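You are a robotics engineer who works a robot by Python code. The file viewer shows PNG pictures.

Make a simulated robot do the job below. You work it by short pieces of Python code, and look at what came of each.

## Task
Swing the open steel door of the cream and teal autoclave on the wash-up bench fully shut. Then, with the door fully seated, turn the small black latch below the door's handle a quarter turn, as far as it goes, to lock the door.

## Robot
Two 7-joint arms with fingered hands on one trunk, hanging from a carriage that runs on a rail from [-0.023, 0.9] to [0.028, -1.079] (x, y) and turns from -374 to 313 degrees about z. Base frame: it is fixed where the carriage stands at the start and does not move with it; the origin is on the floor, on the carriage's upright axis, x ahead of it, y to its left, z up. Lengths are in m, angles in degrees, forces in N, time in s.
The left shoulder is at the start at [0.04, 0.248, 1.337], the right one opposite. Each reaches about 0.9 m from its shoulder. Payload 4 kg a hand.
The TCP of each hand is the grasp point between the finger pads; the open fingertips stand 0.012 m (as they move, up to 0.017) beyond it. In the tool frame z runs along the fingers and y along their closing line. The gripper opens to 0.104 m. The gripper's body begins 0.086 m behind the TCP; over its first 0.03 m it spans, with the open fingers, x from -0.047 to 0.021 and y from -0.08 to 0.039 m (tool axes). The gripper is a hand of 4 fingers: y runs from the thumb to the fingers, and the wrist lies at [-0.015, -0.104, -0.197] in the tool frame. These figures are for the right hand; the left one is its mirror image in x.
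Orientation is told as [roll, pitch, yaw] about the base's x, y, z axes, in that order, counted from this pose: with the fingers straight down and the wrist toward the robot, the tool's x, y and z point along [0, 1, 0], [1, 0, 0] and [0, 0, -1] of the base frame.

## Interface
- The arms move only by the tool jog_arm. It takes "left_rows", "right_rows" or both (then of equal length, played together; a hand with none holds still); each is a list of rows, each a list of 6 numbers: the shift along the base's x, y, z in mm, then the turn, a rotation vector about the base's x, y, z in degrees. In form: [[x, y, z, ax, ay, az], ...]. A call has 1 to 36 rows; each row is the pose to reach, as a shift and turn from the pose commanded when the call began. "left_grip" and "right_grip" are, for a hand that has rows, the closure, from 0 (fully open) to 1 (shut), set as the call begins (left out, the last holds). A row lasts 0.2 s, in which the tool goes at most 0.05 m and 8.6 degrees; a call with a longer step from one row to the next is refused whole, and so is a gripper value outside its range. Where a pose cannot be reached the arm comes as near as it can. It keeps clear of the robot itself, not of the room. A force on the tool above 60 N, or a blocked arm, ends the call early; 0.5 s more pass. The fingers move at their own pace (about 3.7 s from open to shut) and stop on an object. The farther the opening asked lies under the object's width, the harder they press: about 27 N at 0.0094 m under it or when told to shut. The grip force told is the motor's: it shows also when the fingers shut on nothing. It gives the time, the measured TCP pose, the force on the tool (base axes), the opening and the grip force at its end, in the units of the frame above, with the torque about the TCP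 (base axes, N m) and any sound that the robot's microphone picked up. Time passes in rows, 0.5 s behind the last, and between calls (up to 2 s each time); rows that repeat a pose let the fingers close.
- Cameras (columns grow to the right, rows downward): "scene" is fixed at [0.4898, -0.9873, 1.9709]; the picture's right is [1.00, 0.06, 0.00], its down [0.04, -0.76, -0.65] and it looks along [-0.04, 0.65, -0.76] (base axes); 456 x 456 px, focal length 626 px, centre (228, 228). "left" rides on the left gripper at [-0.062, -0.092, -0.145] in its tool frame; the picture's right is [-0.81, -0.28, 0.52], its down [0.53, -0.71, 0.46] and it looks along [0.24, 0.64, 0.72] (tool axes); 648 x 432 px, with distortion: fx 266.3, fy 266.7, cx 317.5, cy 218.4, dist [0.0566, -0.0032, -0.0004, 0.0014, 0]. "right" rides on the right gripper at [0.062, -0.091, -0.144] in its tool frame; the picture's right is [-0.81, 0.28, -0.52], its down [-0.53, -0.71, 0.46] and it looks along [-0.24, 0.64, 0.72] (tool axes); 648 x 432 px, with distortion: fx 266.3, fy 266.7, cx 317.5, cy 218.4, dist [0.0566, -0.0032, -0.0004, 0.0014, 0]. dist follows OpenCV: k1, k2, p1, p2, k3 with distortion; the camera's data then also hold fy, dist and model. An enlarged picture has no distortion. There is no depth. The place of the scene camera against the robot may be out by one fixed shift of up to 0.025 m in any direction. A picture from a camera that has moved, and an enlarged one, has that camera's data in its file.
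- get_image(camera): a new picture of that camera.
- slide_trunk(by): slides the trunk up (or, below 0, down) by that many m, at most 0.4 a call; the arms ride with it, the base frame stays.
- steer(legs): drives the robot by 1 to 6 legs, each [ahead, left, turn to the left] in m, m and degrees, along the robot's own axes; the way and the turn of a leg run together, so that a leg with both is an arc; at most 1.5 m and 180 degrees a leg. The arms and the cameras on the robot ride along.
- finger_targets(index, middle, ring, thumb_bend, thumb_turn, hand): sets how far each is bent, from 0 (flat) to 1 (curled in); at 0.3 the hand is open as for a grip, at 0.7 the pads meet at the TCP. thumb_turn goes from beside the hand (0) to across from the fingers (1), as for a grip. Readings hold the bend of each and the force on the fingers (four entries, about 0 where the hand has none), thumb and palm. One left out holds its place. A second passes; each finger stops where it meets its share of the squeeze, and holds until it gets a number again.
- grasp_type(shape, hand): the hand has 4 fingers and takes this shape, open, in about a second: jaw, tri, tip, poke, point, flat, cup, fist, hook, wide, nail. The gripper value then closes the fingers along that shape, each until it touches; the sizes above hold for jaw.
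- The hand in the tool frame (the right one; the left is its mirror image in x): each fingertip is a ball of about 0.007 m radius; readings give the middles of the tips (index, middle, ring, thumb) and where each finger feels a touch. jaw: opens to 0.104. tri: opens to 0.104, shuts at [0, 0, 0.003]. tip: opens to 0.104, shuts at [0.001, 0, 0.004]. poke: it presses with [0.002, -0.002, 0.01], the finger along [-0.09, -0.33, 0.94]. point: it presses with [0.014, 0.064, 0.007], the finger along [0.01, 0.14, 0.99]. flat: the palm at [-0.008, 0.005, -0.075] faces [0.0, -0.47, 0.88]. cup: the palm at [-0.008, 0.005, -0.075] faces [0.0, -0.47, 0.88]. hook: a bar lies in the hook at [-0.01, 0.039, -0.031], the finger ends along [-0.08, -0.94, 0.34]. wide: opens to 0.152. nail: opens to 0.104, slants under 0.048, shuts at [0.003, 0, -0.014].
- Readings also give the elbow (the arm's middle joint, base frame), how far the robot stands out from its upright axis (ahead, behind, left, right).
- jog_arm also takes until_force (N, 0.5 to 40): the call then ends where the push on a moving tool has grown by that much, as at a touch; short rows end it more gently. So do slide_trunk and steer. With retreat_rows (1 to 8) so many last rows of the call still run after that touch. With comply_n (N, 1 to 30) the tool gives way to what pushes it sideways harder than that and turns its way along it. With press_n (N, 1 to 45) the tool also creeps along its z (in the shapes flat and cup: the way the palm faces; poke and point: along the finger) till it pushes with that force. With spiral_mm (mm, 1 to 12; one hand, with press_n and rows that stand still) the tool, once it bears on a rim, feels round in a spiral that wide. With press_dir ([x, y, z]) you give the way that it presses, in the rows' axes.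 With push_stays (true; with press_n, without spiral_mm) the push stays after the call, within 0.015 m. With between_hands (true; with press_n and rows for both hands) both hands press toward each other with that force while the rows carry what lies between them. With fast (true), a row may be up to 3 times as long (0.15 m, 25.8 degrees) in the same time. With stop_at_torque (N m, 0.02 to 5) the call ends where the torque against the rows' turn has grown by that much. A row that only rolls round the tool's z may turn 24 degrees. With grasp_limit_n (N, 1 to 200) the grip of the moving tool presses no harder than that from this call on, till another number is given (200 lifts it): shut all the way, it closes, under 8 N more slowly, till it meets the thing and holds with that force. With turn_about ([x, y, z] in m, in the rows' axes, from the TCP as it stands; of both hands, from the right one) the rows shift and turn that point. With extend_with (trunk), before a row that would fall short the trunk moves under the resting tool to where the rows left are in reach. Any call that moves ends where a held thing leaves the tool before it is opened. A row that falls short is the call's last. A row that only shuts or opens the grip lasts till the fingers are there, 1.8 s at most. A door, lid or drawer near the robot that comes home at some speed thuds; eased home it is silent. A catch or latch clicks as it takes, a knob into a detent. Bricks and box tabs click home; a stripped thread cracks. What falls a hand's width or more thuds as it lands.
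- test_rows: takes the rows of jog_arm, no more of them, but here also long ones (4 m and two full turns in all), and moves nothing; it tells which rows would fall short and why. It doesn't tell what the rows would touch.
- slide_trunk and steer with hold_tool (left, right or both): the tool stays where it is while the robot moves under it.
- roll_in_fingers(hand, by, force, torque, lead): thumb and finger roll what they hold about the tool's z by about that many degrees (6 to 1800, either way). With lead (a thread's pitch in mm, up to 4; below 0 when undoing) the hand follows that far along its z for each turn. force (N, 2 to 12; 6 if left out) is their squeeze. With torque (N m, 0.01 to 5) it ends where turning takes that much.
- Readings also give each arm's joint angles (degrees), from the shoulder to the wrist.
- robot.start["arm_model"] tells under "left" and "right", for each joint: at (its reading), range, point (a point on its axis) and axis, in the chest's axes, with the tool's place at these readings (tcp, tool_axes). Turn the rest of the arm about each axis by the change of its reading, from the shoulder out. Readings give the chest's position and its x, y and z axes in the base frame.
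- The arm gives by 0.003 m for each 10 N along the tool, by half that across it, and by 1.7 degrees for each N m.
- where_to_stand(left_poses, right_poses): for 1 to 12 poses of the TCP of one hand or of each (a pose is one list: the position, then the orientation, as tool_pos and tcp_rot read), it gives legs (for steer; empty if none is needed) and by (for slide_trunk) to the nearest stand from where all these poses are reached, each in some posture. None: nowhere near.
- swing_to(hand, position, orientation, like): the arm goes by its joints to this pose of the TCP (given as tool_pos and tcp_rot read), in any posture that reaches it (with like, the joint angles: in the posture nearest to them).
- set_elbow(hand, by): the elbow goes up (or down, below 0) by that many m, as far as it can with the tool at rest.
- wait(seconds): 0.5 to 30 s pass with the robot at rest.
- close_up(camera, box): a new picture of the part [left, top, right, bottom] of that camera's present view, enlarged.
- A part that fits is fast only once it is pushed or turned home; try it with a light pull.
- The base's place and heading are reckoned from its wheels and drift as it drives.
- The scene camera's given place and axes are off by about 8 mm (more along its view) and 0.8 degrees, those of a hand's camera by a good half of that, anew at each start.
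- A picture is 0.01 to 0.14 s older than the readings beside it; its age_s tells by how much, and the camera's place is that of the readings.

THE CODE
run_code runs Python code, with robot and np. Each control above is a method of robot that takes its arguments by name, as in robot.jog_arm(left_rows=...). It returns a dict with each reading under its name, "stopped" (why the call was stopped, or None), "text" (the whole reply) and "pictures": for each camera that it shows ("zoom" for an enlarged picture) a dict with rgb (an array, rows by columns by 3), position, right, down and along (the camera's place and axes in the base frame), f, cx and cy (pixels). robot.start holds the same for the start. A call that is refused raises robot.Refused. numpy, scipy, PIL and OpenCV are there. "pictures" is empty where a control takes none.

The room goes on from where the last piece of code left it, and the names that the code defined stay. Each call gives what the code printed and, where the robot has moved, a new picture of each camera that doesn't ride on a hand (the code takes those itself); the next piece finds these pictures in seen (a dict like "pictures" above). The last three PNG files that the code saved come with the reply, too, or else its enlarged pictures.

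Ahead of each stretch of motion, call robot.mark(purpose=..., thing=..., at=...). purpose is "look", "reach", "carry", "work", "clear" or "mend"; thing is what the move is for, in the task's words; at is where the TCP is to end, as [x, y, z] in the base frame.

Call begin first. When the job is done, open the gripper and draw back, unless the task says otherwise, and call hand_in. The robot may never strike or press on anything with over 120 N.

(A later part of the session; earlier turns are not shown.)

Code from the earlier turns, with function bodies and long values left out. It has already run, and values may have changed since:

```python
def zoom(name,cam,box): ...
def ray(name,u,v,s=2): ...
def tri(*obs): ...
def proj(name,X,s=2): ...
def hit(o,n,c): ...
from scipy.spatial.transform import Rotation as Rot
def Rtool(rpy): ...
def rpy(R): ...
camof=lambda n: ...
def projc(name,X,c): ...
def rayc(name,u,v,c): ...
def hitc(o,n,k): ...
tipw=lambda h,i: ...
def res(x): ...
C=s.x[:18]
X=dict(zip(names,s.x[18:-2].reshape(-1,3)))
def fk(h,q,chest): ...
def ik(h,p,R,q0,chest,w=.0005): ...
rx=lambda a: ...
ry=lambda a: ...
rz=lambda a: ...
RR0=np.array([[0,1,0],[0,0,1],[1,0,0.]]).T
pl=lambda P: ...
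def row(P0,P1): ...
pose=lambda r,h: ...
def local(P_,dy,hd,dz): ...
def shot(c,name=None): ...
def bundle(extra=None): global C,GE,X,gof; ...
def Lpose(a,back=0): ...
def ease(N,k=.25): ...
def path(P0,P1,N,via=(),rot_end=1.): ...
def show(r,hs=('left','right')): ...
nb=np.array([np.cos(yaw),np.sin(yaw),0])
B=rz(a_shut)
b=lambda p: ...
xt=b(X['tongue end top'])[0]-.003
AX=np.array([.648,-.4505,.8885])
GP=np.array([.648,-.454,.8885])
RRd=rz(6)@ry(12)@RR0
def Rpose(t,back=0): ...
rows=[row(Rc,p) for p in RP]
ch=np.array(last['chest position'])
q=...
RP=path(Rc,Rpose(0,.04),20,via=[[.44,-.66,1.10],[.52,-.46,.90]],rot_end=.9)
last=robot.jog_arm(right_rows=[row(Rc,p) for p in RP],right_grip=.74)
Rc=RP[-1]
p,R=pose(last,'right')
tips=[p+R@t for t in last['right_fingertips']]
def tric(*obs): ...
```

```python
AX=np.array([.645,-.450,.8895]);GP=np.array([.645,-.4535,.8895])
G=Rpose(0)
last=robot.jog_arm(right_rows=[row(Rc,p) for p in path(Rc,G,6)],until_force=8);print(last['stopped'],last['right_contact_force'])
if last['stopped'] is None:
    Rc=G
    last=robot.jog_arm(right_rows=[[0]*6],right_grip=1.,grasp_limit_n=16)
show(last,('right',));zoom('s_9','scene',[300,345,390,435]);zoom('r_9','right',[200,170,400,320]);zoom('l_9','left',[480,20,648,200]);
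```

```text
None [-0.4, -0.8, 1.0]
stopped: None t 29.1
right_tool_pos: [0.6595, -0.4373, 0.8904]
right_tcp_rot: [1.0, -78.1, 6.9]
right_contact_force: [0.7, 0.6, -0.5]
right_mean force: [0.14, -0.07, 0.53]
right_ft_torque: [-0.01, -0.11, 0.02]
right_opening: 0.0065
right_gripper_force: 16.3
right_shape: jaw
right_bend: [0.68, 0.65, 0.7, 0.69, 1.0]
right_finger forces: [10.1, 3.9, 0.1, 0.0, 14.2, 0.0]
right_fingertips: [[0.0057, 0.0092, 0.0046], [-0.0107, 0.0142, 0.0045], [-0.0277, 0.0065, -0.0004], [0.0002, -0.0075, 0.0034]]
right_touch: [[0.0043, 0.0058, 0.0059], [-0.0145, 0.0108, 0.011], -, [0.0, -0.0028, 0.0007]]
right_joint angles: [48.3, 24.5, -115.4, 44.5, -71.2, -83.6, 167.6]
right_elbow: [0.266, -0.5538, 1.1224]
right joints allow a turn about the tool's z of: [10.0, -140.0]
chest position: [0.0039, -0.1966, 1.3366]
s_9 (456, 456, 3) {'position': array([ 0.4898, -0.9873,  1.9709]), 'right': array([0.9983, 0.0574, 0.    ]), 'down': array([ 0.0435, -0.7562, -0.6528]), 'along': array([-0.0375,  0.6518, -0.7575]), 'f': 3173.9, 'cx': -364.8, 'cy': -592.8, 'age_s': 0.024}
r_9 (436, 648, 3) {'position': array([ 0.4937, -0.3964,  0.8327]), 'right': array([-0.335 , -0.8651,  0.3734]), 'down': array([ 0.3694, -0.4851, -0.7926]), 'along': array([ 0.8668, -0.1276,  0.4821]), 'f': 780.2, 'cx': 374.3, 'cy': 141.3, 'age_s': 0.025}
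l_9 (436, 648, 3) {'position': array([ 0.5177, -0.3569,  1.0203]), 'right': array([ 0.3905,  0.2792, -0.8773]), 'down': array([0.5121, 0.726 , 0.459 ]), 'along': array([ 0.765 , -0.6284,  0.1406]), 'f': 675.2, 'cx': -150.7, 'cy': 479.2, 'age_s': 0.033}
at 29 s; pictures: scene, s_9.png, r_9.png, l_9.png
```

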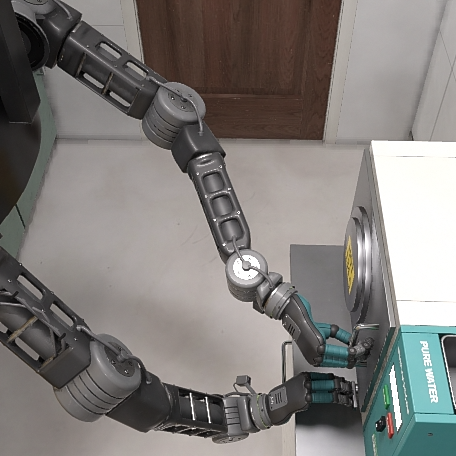

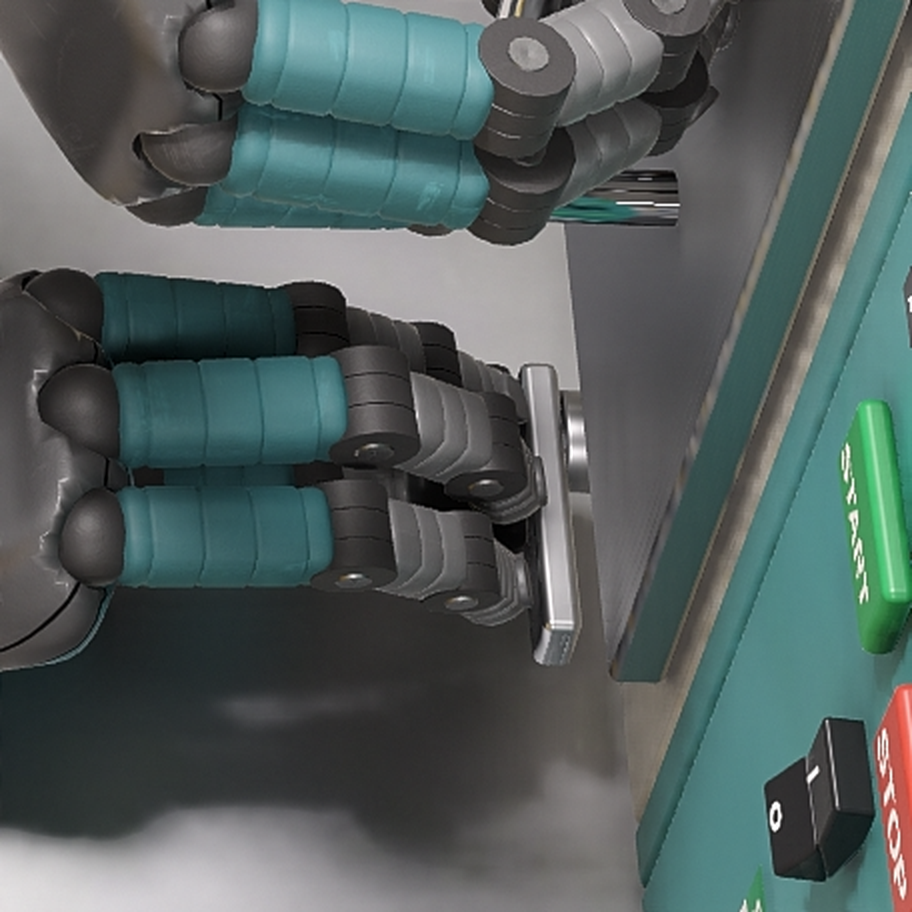

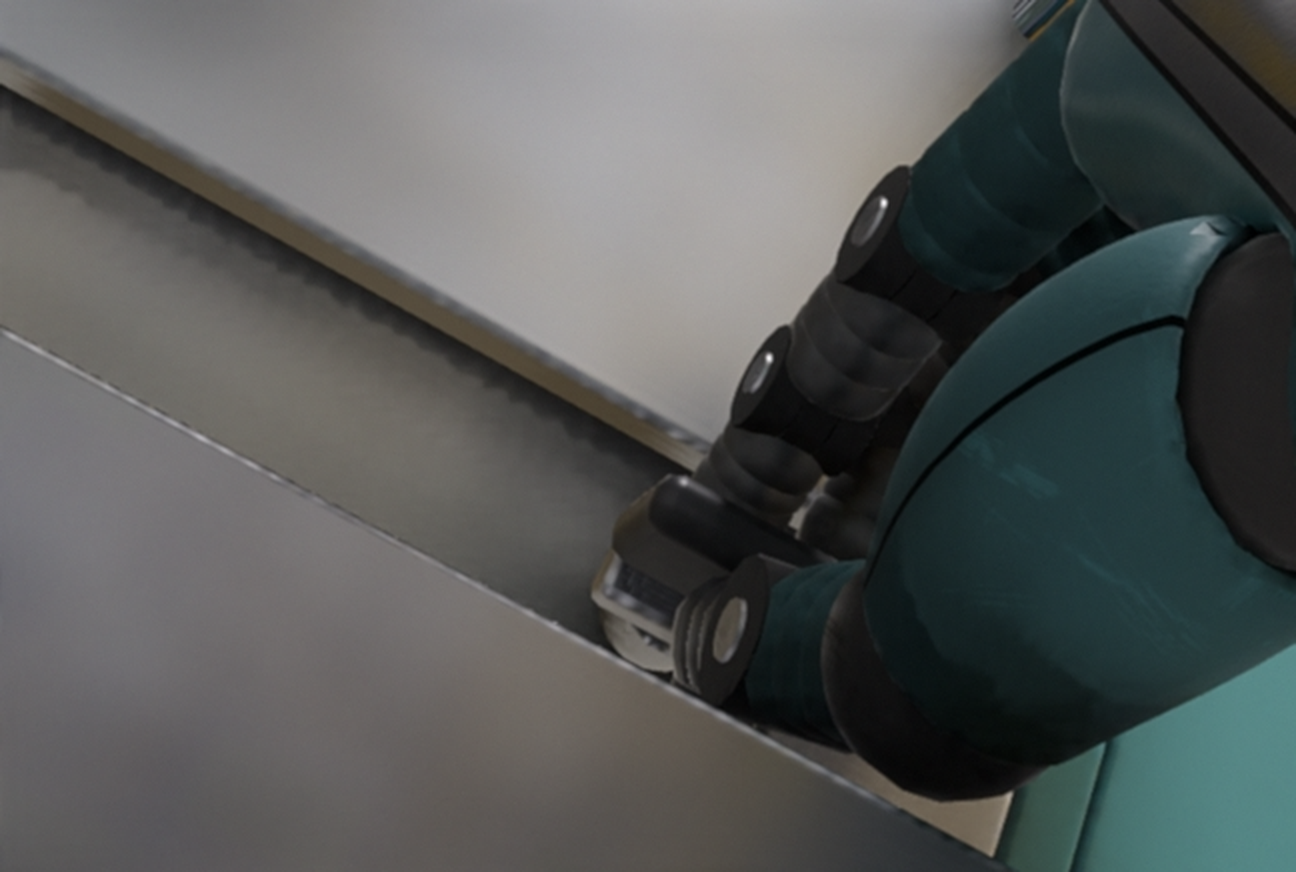

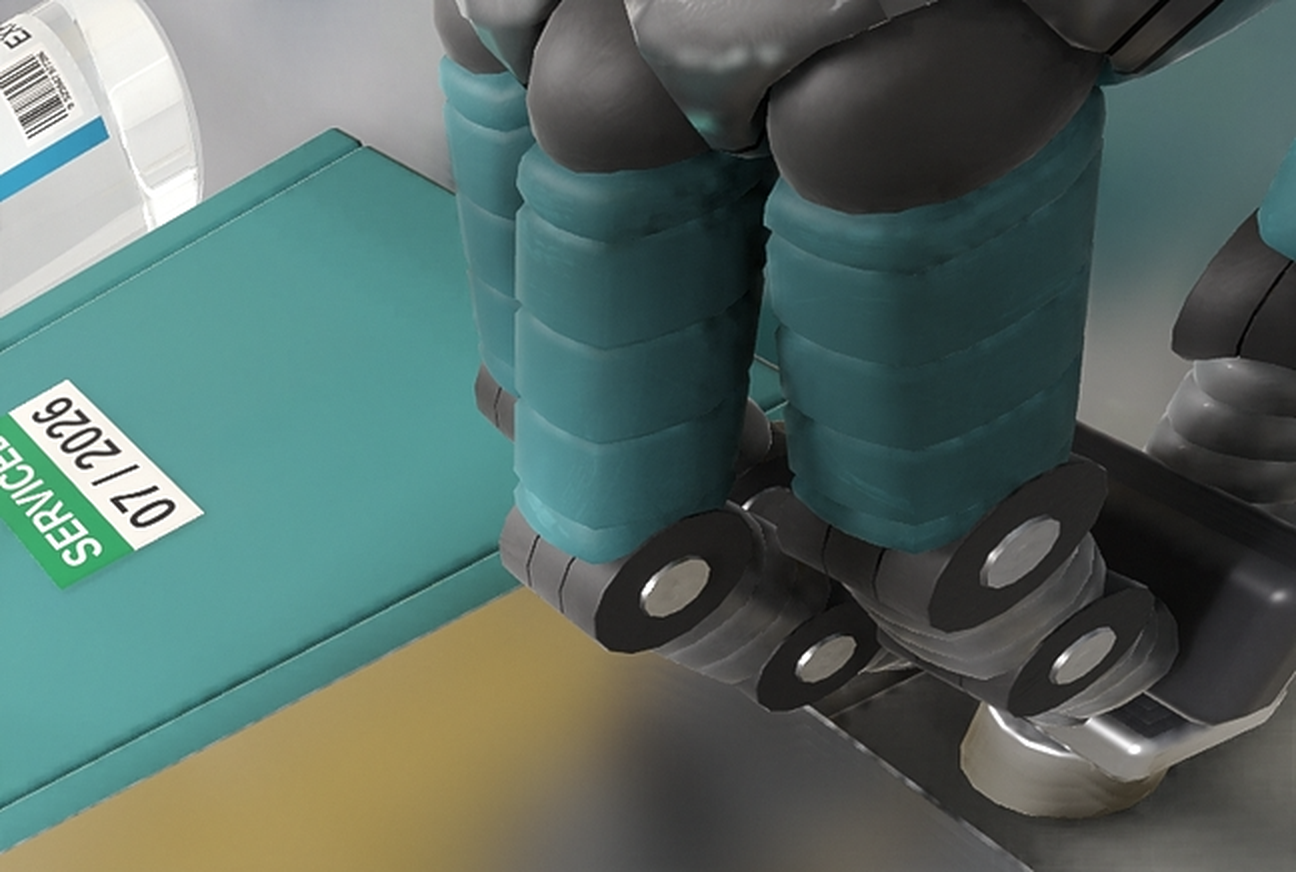

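```python
robot.mark(purpose='work',thing='small black latch',at=list(map(float,Rpose(90)[0])))
AX=np.array([.645,-.450,.889])
RP=[Rpose(96*s) for s in ease(20)]
last=robot.jog_arm(right_rows=[row(Rc,p) for p in RP],stop_at_torque=.4)
show(last)
p,R=pose(last,'right');print('turn',Rot.from_matrix(B.T@R@RRd.T).as_rotvec(degrees=True),b(p))
zoom('s_10','scene',[300,345,390,435]);zoom('r_10','right',[200,170,400,320]);zoom('l_10','left',[480,80,648,260]);
```

```text
stopped: None t 33.7
left_tool_pos: [0.6714, -0.4472, 1.0624]
left_tcp_rot: [81.7, -0.2, -88.7]
left_contact_force: [-6.8, 4.9, -0.6]
left_still pressing with: 8
left_ft_torque: [0.0, -0.09, -0.2]
left_opening: 0.0008
left_gripper_force: 22.0
left_shape: jaw
left_bend: [0.71, 0.72, 0.72, 0.75, 1.0]
left_finger forces: [0.0, 0.0, 0.0, 0.0, 7.4, 0.0]
left_fingertips: [[-0.0085, 0.0045, 0.0029], [0.0105, 0.0018, 0.0001], [0.0261, 0.0042, -0.0015], [0.0003, 0.0024, 0.0]]
left_touch: [-, -, -, [-0.0012, -0.0035, -0.0215]]
left_joint angles: [61.8, -11.2, -90.0, 53.8, -32.6, -31.4, 16.8]
left_elbow: [0.3193, -0.0424, 1.1897]
right_tool_pos: [0.6588, -0.4327, 0.8935]
right_tcp_rot: [-85.7, 7.2, 79.7]
right_contact_force: [-1.6, -1.7, 4.7]
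right_ft_torque: [0.04, -0.04, 0.07]
right_opening: 0.0046
right_gripper_force: 15.9
right_shape: jaw
right_bend: [0.67, 0.69, 0.7, 0.7, 1.0]
right_finger forces: [12.0, 1.7, 0.1, 0.1, 13.6, 0.1]
right_fingertips: [[0.0054, 0.0102, 0.004], [-0.0103, 0.0101, 0.0026], [-0.0277, 0.0065, -0.0004], [0.001, -0.008, 0.0034]]
right_touch: [[0.0063, 0.0073, 0.0058], [-0.0101, 0.0035, 0.0041], -, [-0.0002, -0.0041, 0.0027]]
right_joint angles: [64.8, 41.3, -121.1, 76.4, -73.6, -45.4, 68.0]
right_elbow: [0.2742, -0.6381, 1.2097]
right joints allow a turn about the tool's z of: [110.0, -70.0]
chest position: [0.0039, -0.1967, 1.3367]
heard: click
turn [-96.149   -0.3927  -0.0931] [ 0.6467 -0.4505  0.8935]
s_10 (456, 456, 3) {'position': array([ 0.4898, -0.9873,  1.9709]), 'right': array([0.9983, 0.0574, 0.    ]), 'down': array([ 0.0435, -0.7562, -0.6528]), 'along': array([-0.0375,  0.6518, -0.7575]), 'f': 3173.9, 'cx': -364.8, 'cy': -592.8, 'age_s': 0.033}
r_10 (436, 648, 3) {'position': array([ 0.4971, -0.5016,  0.8565]), 'right': array([-0.3796,  0.455 ,  0.8056]), 'down': array([ 0.3719, -0.7223,  0.5831]), 'along': array([0.8471, 0.5209, 0.105 ]), 'f': 780.2, 'cx': 374.3, 'cy': 141.3, 'age_s': 0.034}
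l_10 (436, 648, 3) {'position': array([ 0.5177, -0.357 ,  1.0203]), 'right': array([ 0.3905,  0.2792, -0.8773]), 'down': array([0.5119, 0.7262, 0.459 ]), 'along': array([ 0.7651, -0.6282,  0.1407]), 'f': 667.0, 'cx': -141.1, 'cy': 334.2, 'age_s': 0.042}
at 34 s; pictures: scene, s_10.png, r_10.png, l_10.png
```

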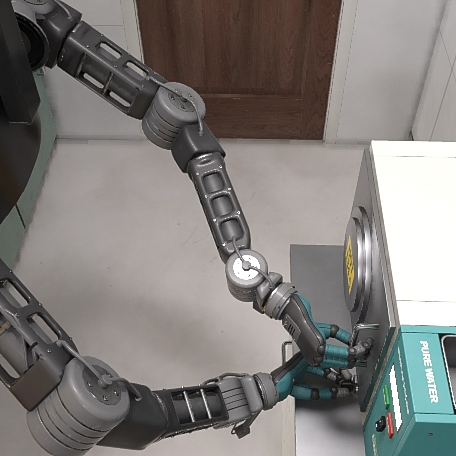

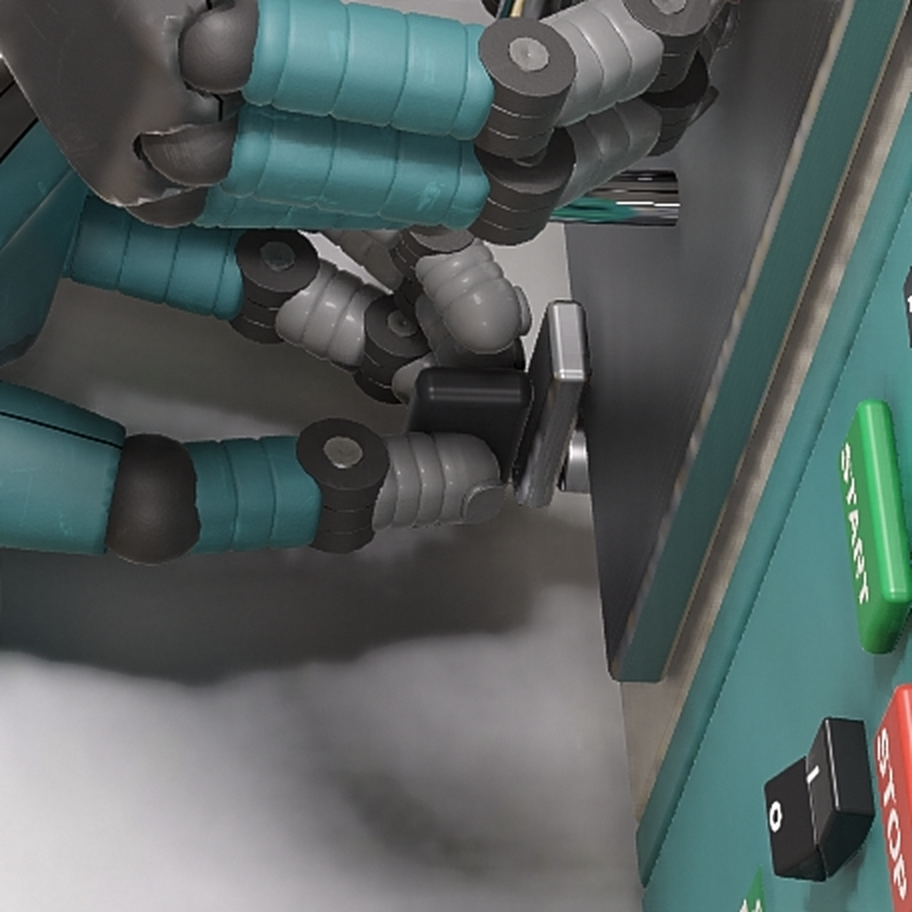

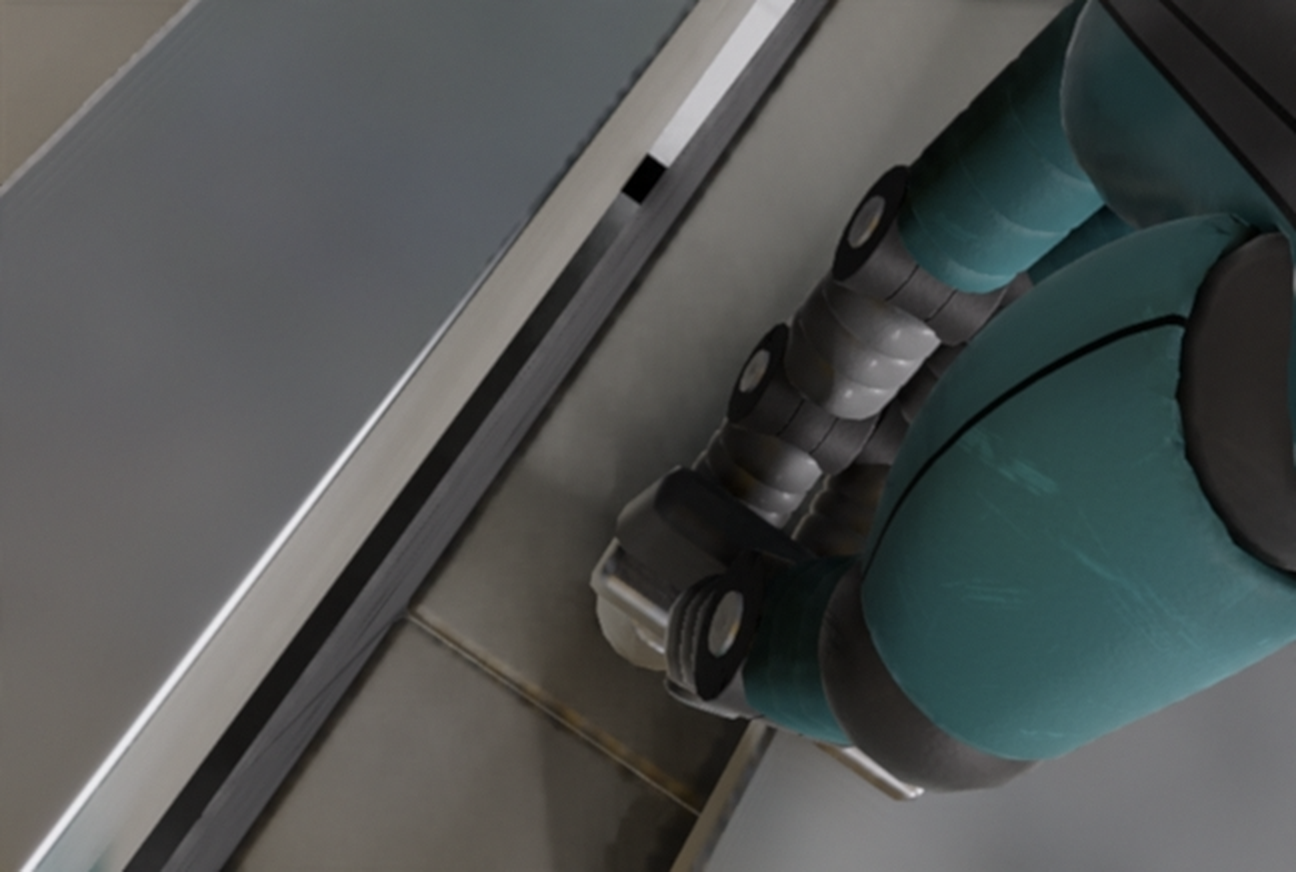

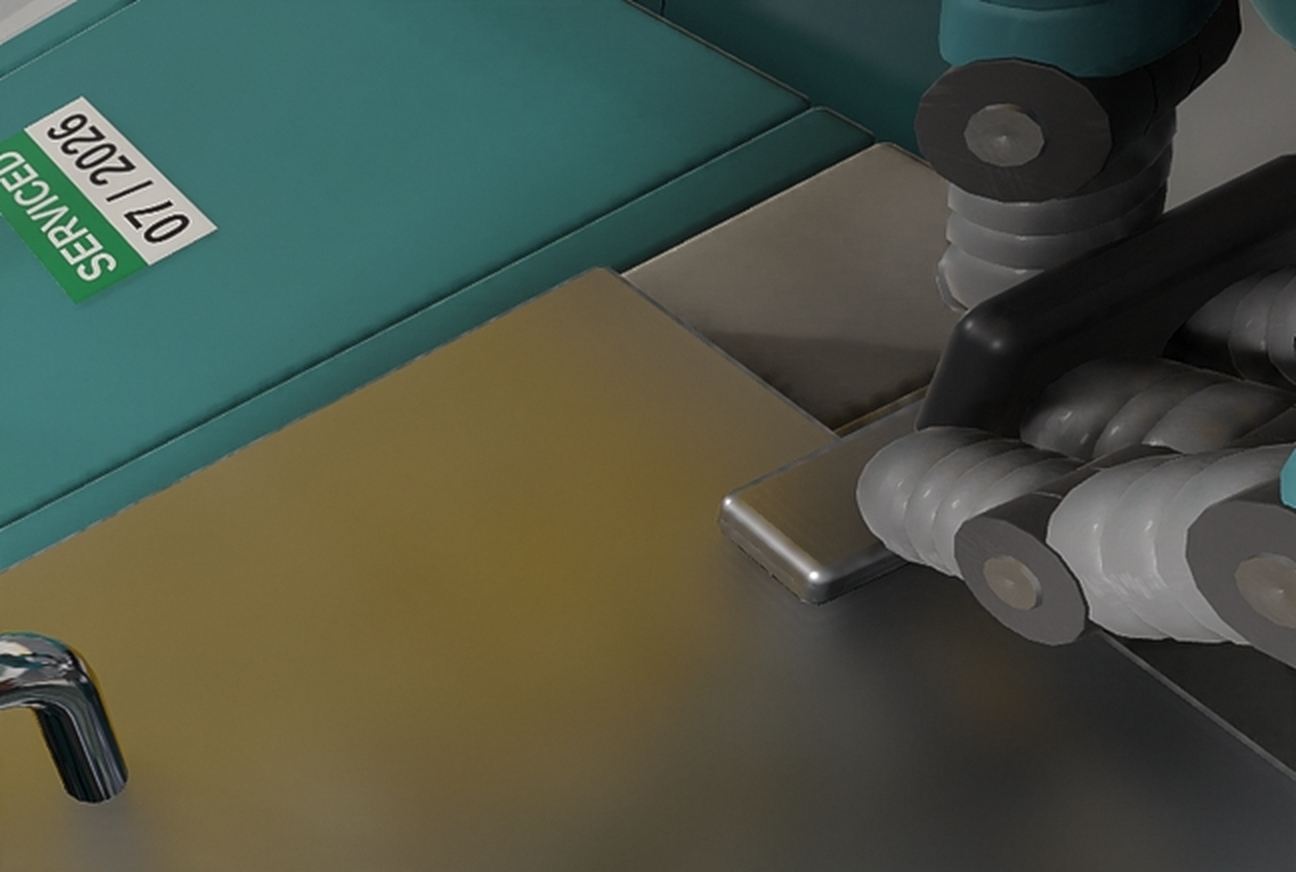

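```python
Rc=RP[-1]
f=lambda nm,q,x=xt:b(hitc((nm,)+q,nb,x))[1:]
ang=lambda v:np.degrees(np.arctan2(v[1],-v[0]))
print('before: long edge',ang(f('l_7',(367,241))-f('l_7',(1003,654))))
print('now: long edge',ang(f('l_10',(730,493))-f('l_10',(915,403))),'end edge',ang(f('l_10',(729,502))-f('l_10',(815,576))),f('l_10',(729,502)),f('l_10',(815,576)))
print('wing edge',ang(f('l_10',(975,305),.6425)-f('l_10',(1280,157),.6425)))
print('door edges',ang(f('l_10',(0,571),.671)-f('l_10',(590,268),.671)),ang(f('l_10',(612,272),.671)-f('l_10',(1290,776),.671)))
zoom('l_11','left',[560,130,632,202]);
```

```text
before: long edge -0.31536133089543306
now: long edge 90.39340307310655 end edge -0.8475684431772785 [-0.4568  0.929 ] [-0.4438  0.9292]
wing edge 89.90000254109768
door edges 90.14578674277433 -0.026761129321047024
l_11 (436, 648, 3) {'position': array([ 0.5177, -0.357 ,  1.0203]), 'right': array([ 0.3905,  0.2792, -0.8773]), 'down': array([0.5119, 0.7262, 0.459 ]), 'along': array([ 0.7651, -0.6282,  0.1407]), 'f': 1685.7, 'cx': -1338.3, 'cy': 532.4, 'age_s': 0.042}
at 34 s; pictures: l_11.png
```

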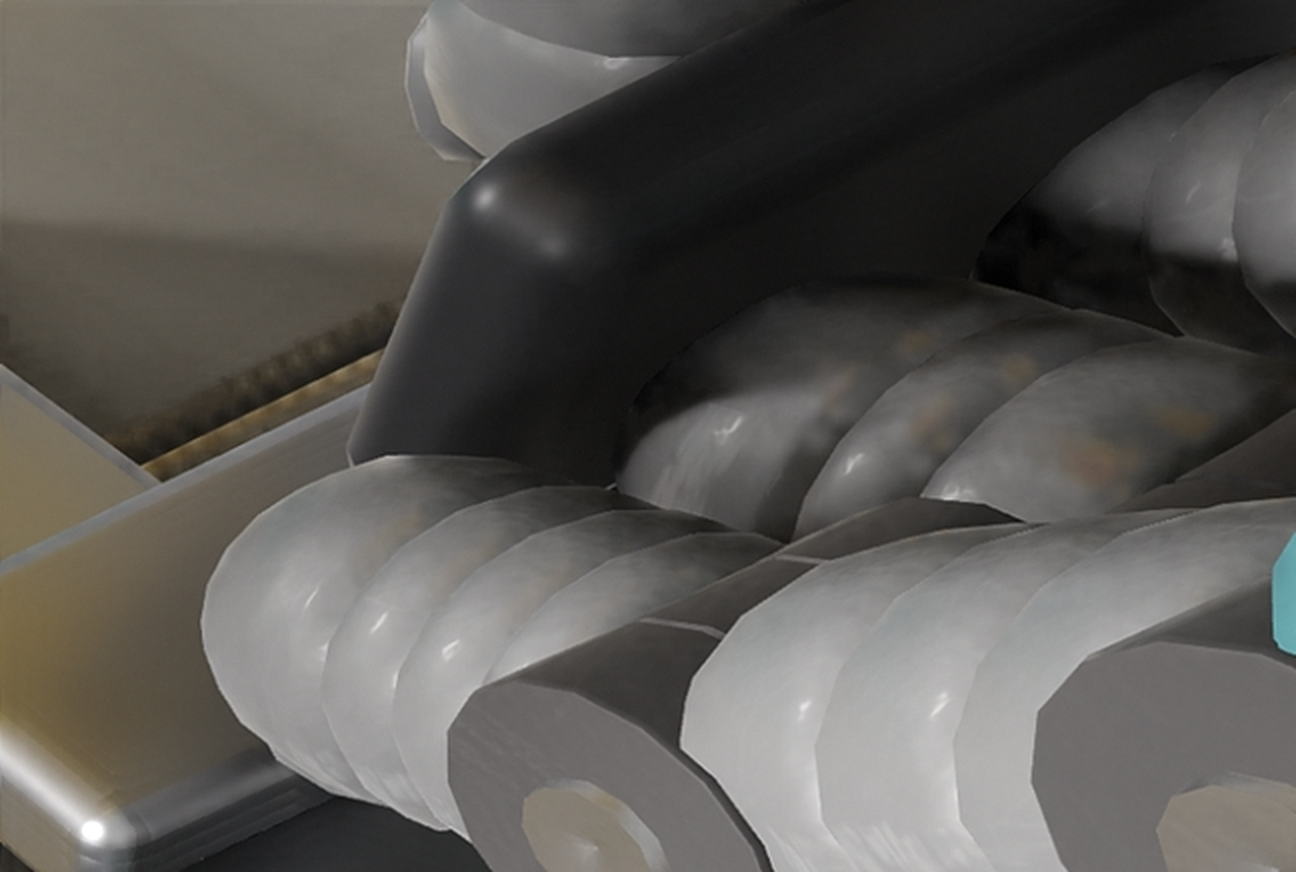

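```python
Lc=pose(last,'left')
dl=-.13*nb+[0,0,.01];dr=-.13*nb+[0,0,.02]
LP=path(Lc,(Lc[0]+dl+[0,.03,.02],Lc[1]),10,via=[Lc[0]+dl*.4,Lc[0]+dl*.8])
RP=path(Rc,(Rc[0]+dr+[0,-.03,0],Rc[1]),10,via=[Rc[0]+dr*.4,Rc[0]+dr*.8])
lr=[row(Lc,p) for p in LP];rr=[row(Rc,p) for p in RP]
t=robot.test_rows(left_rows=lr,right_rows=rr)['text'];print(t)
assert t.startswith('every row')
robot.mark(purpose='clear',thing="small black latch and door's handle",at=list(map(float,RP[-1][0])))
last=robot.jog_arm(left_rows=[[0]*6],right_rows=[[0]*6],left_grip=.62,right_grip=.68)
print(last['stopped'],last['left_opening'],last['right_opening'],last['left_contact_force'],last['right_contact_force'],last['left_fingertips'])
if last['left_opening']>.028 and last['right_opening']>.022:
    last=robot.jog_arm(left_rows=lr,right_rows=rr)
show(last)
zoom('s_12','scene',[300,345,390,435]);zoom('s_12b','scene',[330,290,440,400]);zoom('l_12','left',[300,150,648,400]);
```

```text
every row is in reach
left fingertips at the last pose, as now bent (base frame): [[0.547, -0.424, 1.085], [0.547, -0.422, 1.103], [0.547, -0.424, 1.121], [0.545, -0.423, 1.094]]
right fingertips at the last pose, as now bent (base frame): [[0.533, -0.457, 0.906], [0.534, -0.455, 0.922], [0.533, -0.456, 0.94], [0.53, -0.474, 0.913]]
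None 0.0388 0.0324 [-8.8, -1.3, -0.1] [1.0, -0.1, -0.2] [[-0.0056, 0.0264, 0.0034], [0.0103, 0.0258, 0.0042], [0.0267, 0.027, 0.0002], [0.0005, -0.029, 0.0034]]
stopped: None t 39.7
left_tool_pos: [0.5456, -0.4193, 1.0944]
left_tcp_rot: [81.9, -0.3, -88.3]
left_contact_force: [0.5, -1.0, 0.2]
left_ft_torque: [0.03, 0.01, 0.02]
left_opening: 0.0394
left_gripper_force: 0.0
left_shape: jaw
left_bend: [0.54, 0.54, 0.55, 0.54, 1.0]
left_finger forces: [0.0, 0.0, 0.1, 0.1, 0.1, 0.1]
left_fingertips: [[-0.0056, 0.0264, 0.0034], [0.0109, 0.0269, 0.004], [0.0267, 0.027, 0.0002], [0.0005, -0.029, 0.0034]]
left_joint angles: [59.1, 1.4, -92.4, 90.3, -24.9, -54.4, 3.7]
left_elbow: [0.3217, 0.0299, 1.1684]
right_tool_pos: [0.5287, -0.466, 0.9133]
right_tcp_rot: [-85.6, 7.2, 79.2]
right_contact_force: [0.0, 0.9, 0.0]
right_ft_torque: [0.01, -0.02, 0.05]
right_opening: 0.0324
right_gripper_force: 0.1
right_shape: jaw
right_bend: [0.57, 0.57, 0.57, 0.58, 1.0]
right_finger forces: [0.1, 0.1, 0.0, 0.0, 0.0, 0.0]
right_fingertips: [[0.0059, 0.0236, 0.0035], [-0.0107, 0.0239, 0.0044], [-0.028, 0.024, -0.0007], [0.0003, -0.0244, 0.0026]]
right_joint angles: [60.9, 60.2, -121.5, 102.0, -76.6, -51.7, 55.3]
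right_elbow: [0.1976, -0.7143, 1.2317]
left joints allow a turn about the tool's z of: [90.0, -80.0]
right joints allow a turn about the tool's z of: [140.0, -180.0]
chest position: [0.0048, -0.1973, 1.3362]
s_12 (456, 456, 3) {'position': array([ 0.4898, -0.9873,  1.9709]), 'right': array([0.9983, 0.0574, 0.    ]), 'down': array([ 0.0435, -0.7562, -0.6528]), 'along': array([-0.0375,  0.6518, -0.7575]), 'f': 3173.9, 'cx': -364.8, 'cy': -592.8, 'age_s': 0.023}
s_12b (456, 456, 3) {'position': array([ 0.4898, -0.9873,  1.9709]), 'right': array([0.9983, 0.0574, 0.    ]), 'down': array([ 0.0435, -0.7562, -0.6528]), 'along': array([-0.0375,  0.6518, -0.7575]), 'f': 2596.8, 'cx': -422.8, 'cy': -257.0, 'age_s': 0.023}
l_12 (436, 648, 3) {'position': array([ 0.3895, -0.3329,  1.0525]), 'right': array([ 0.3888,  0.2837, -0.8766]), 'down': array([0.5054, 0.7298, 0.4603]), 'along': array([ 0.7703, -0.622 ,  0.1404]), 'f': 473.8, 'cx': 87.5, 'cy': 121.0, 'age_s': 0.031}
at 40 s; pictures: scene, s_12.png, s_12b.png, l_12.png
```

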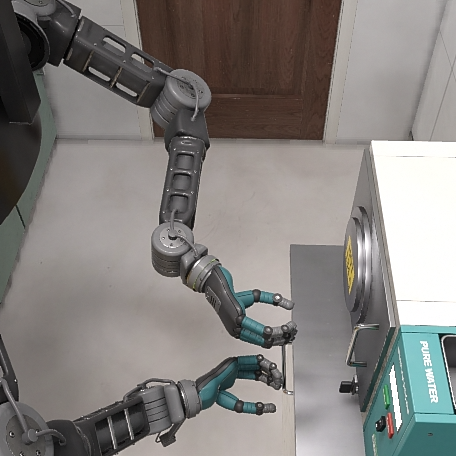

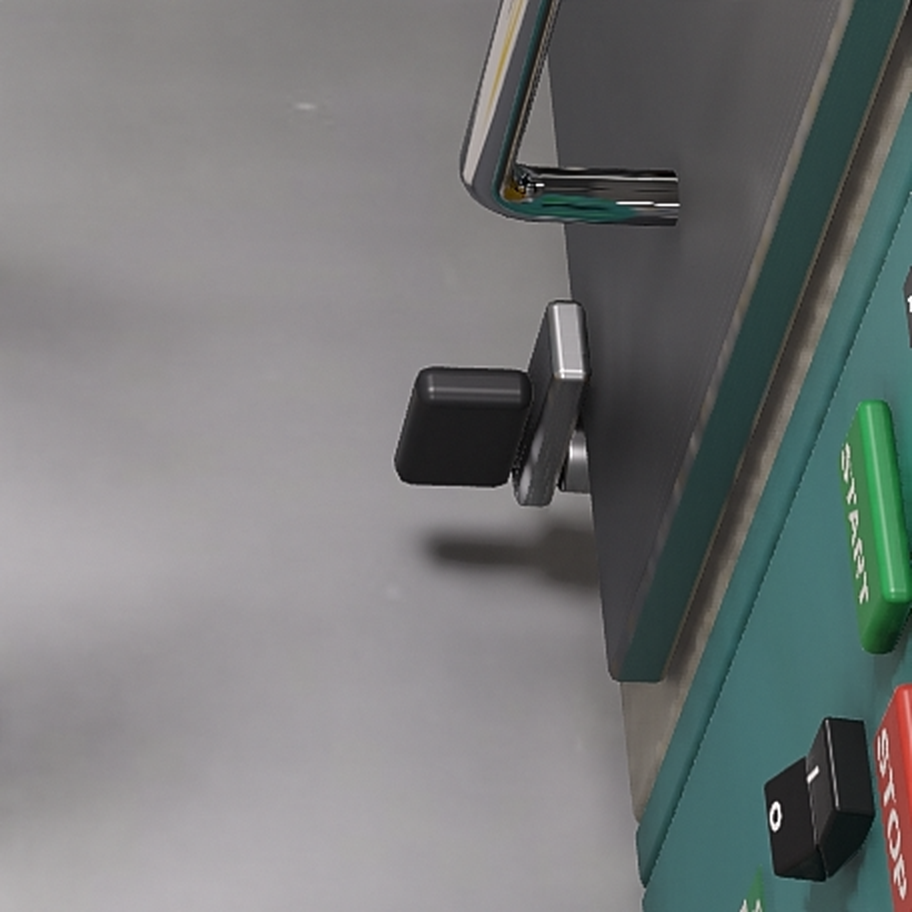

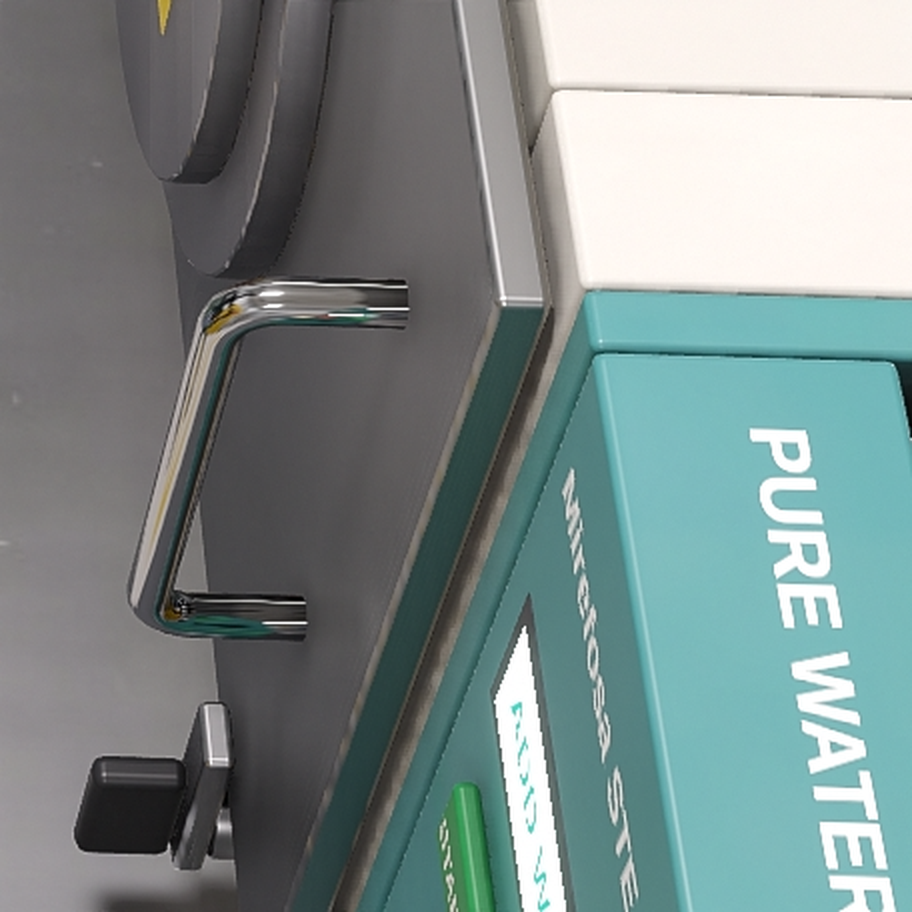

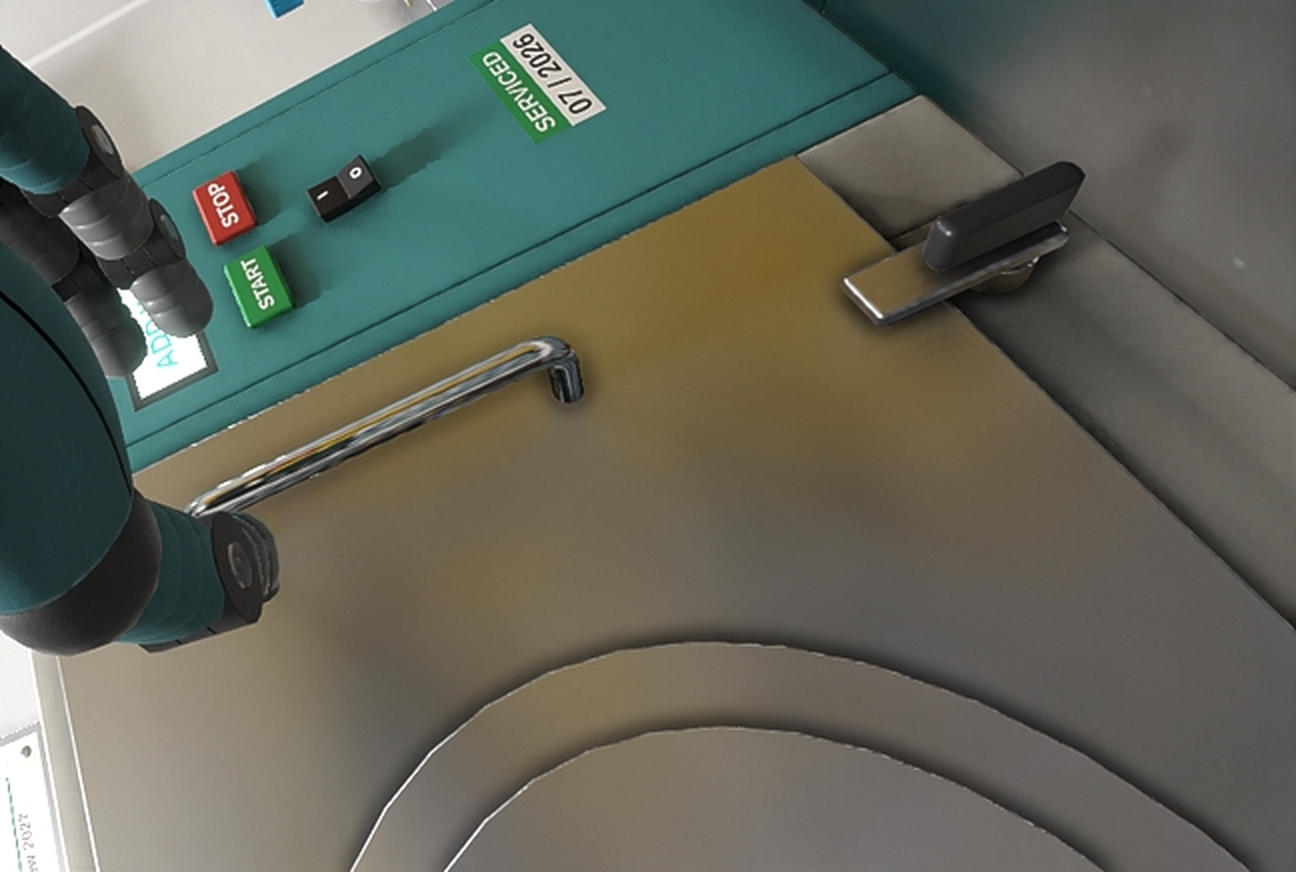

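Request:
hand_in()

```text
Handed in.
```

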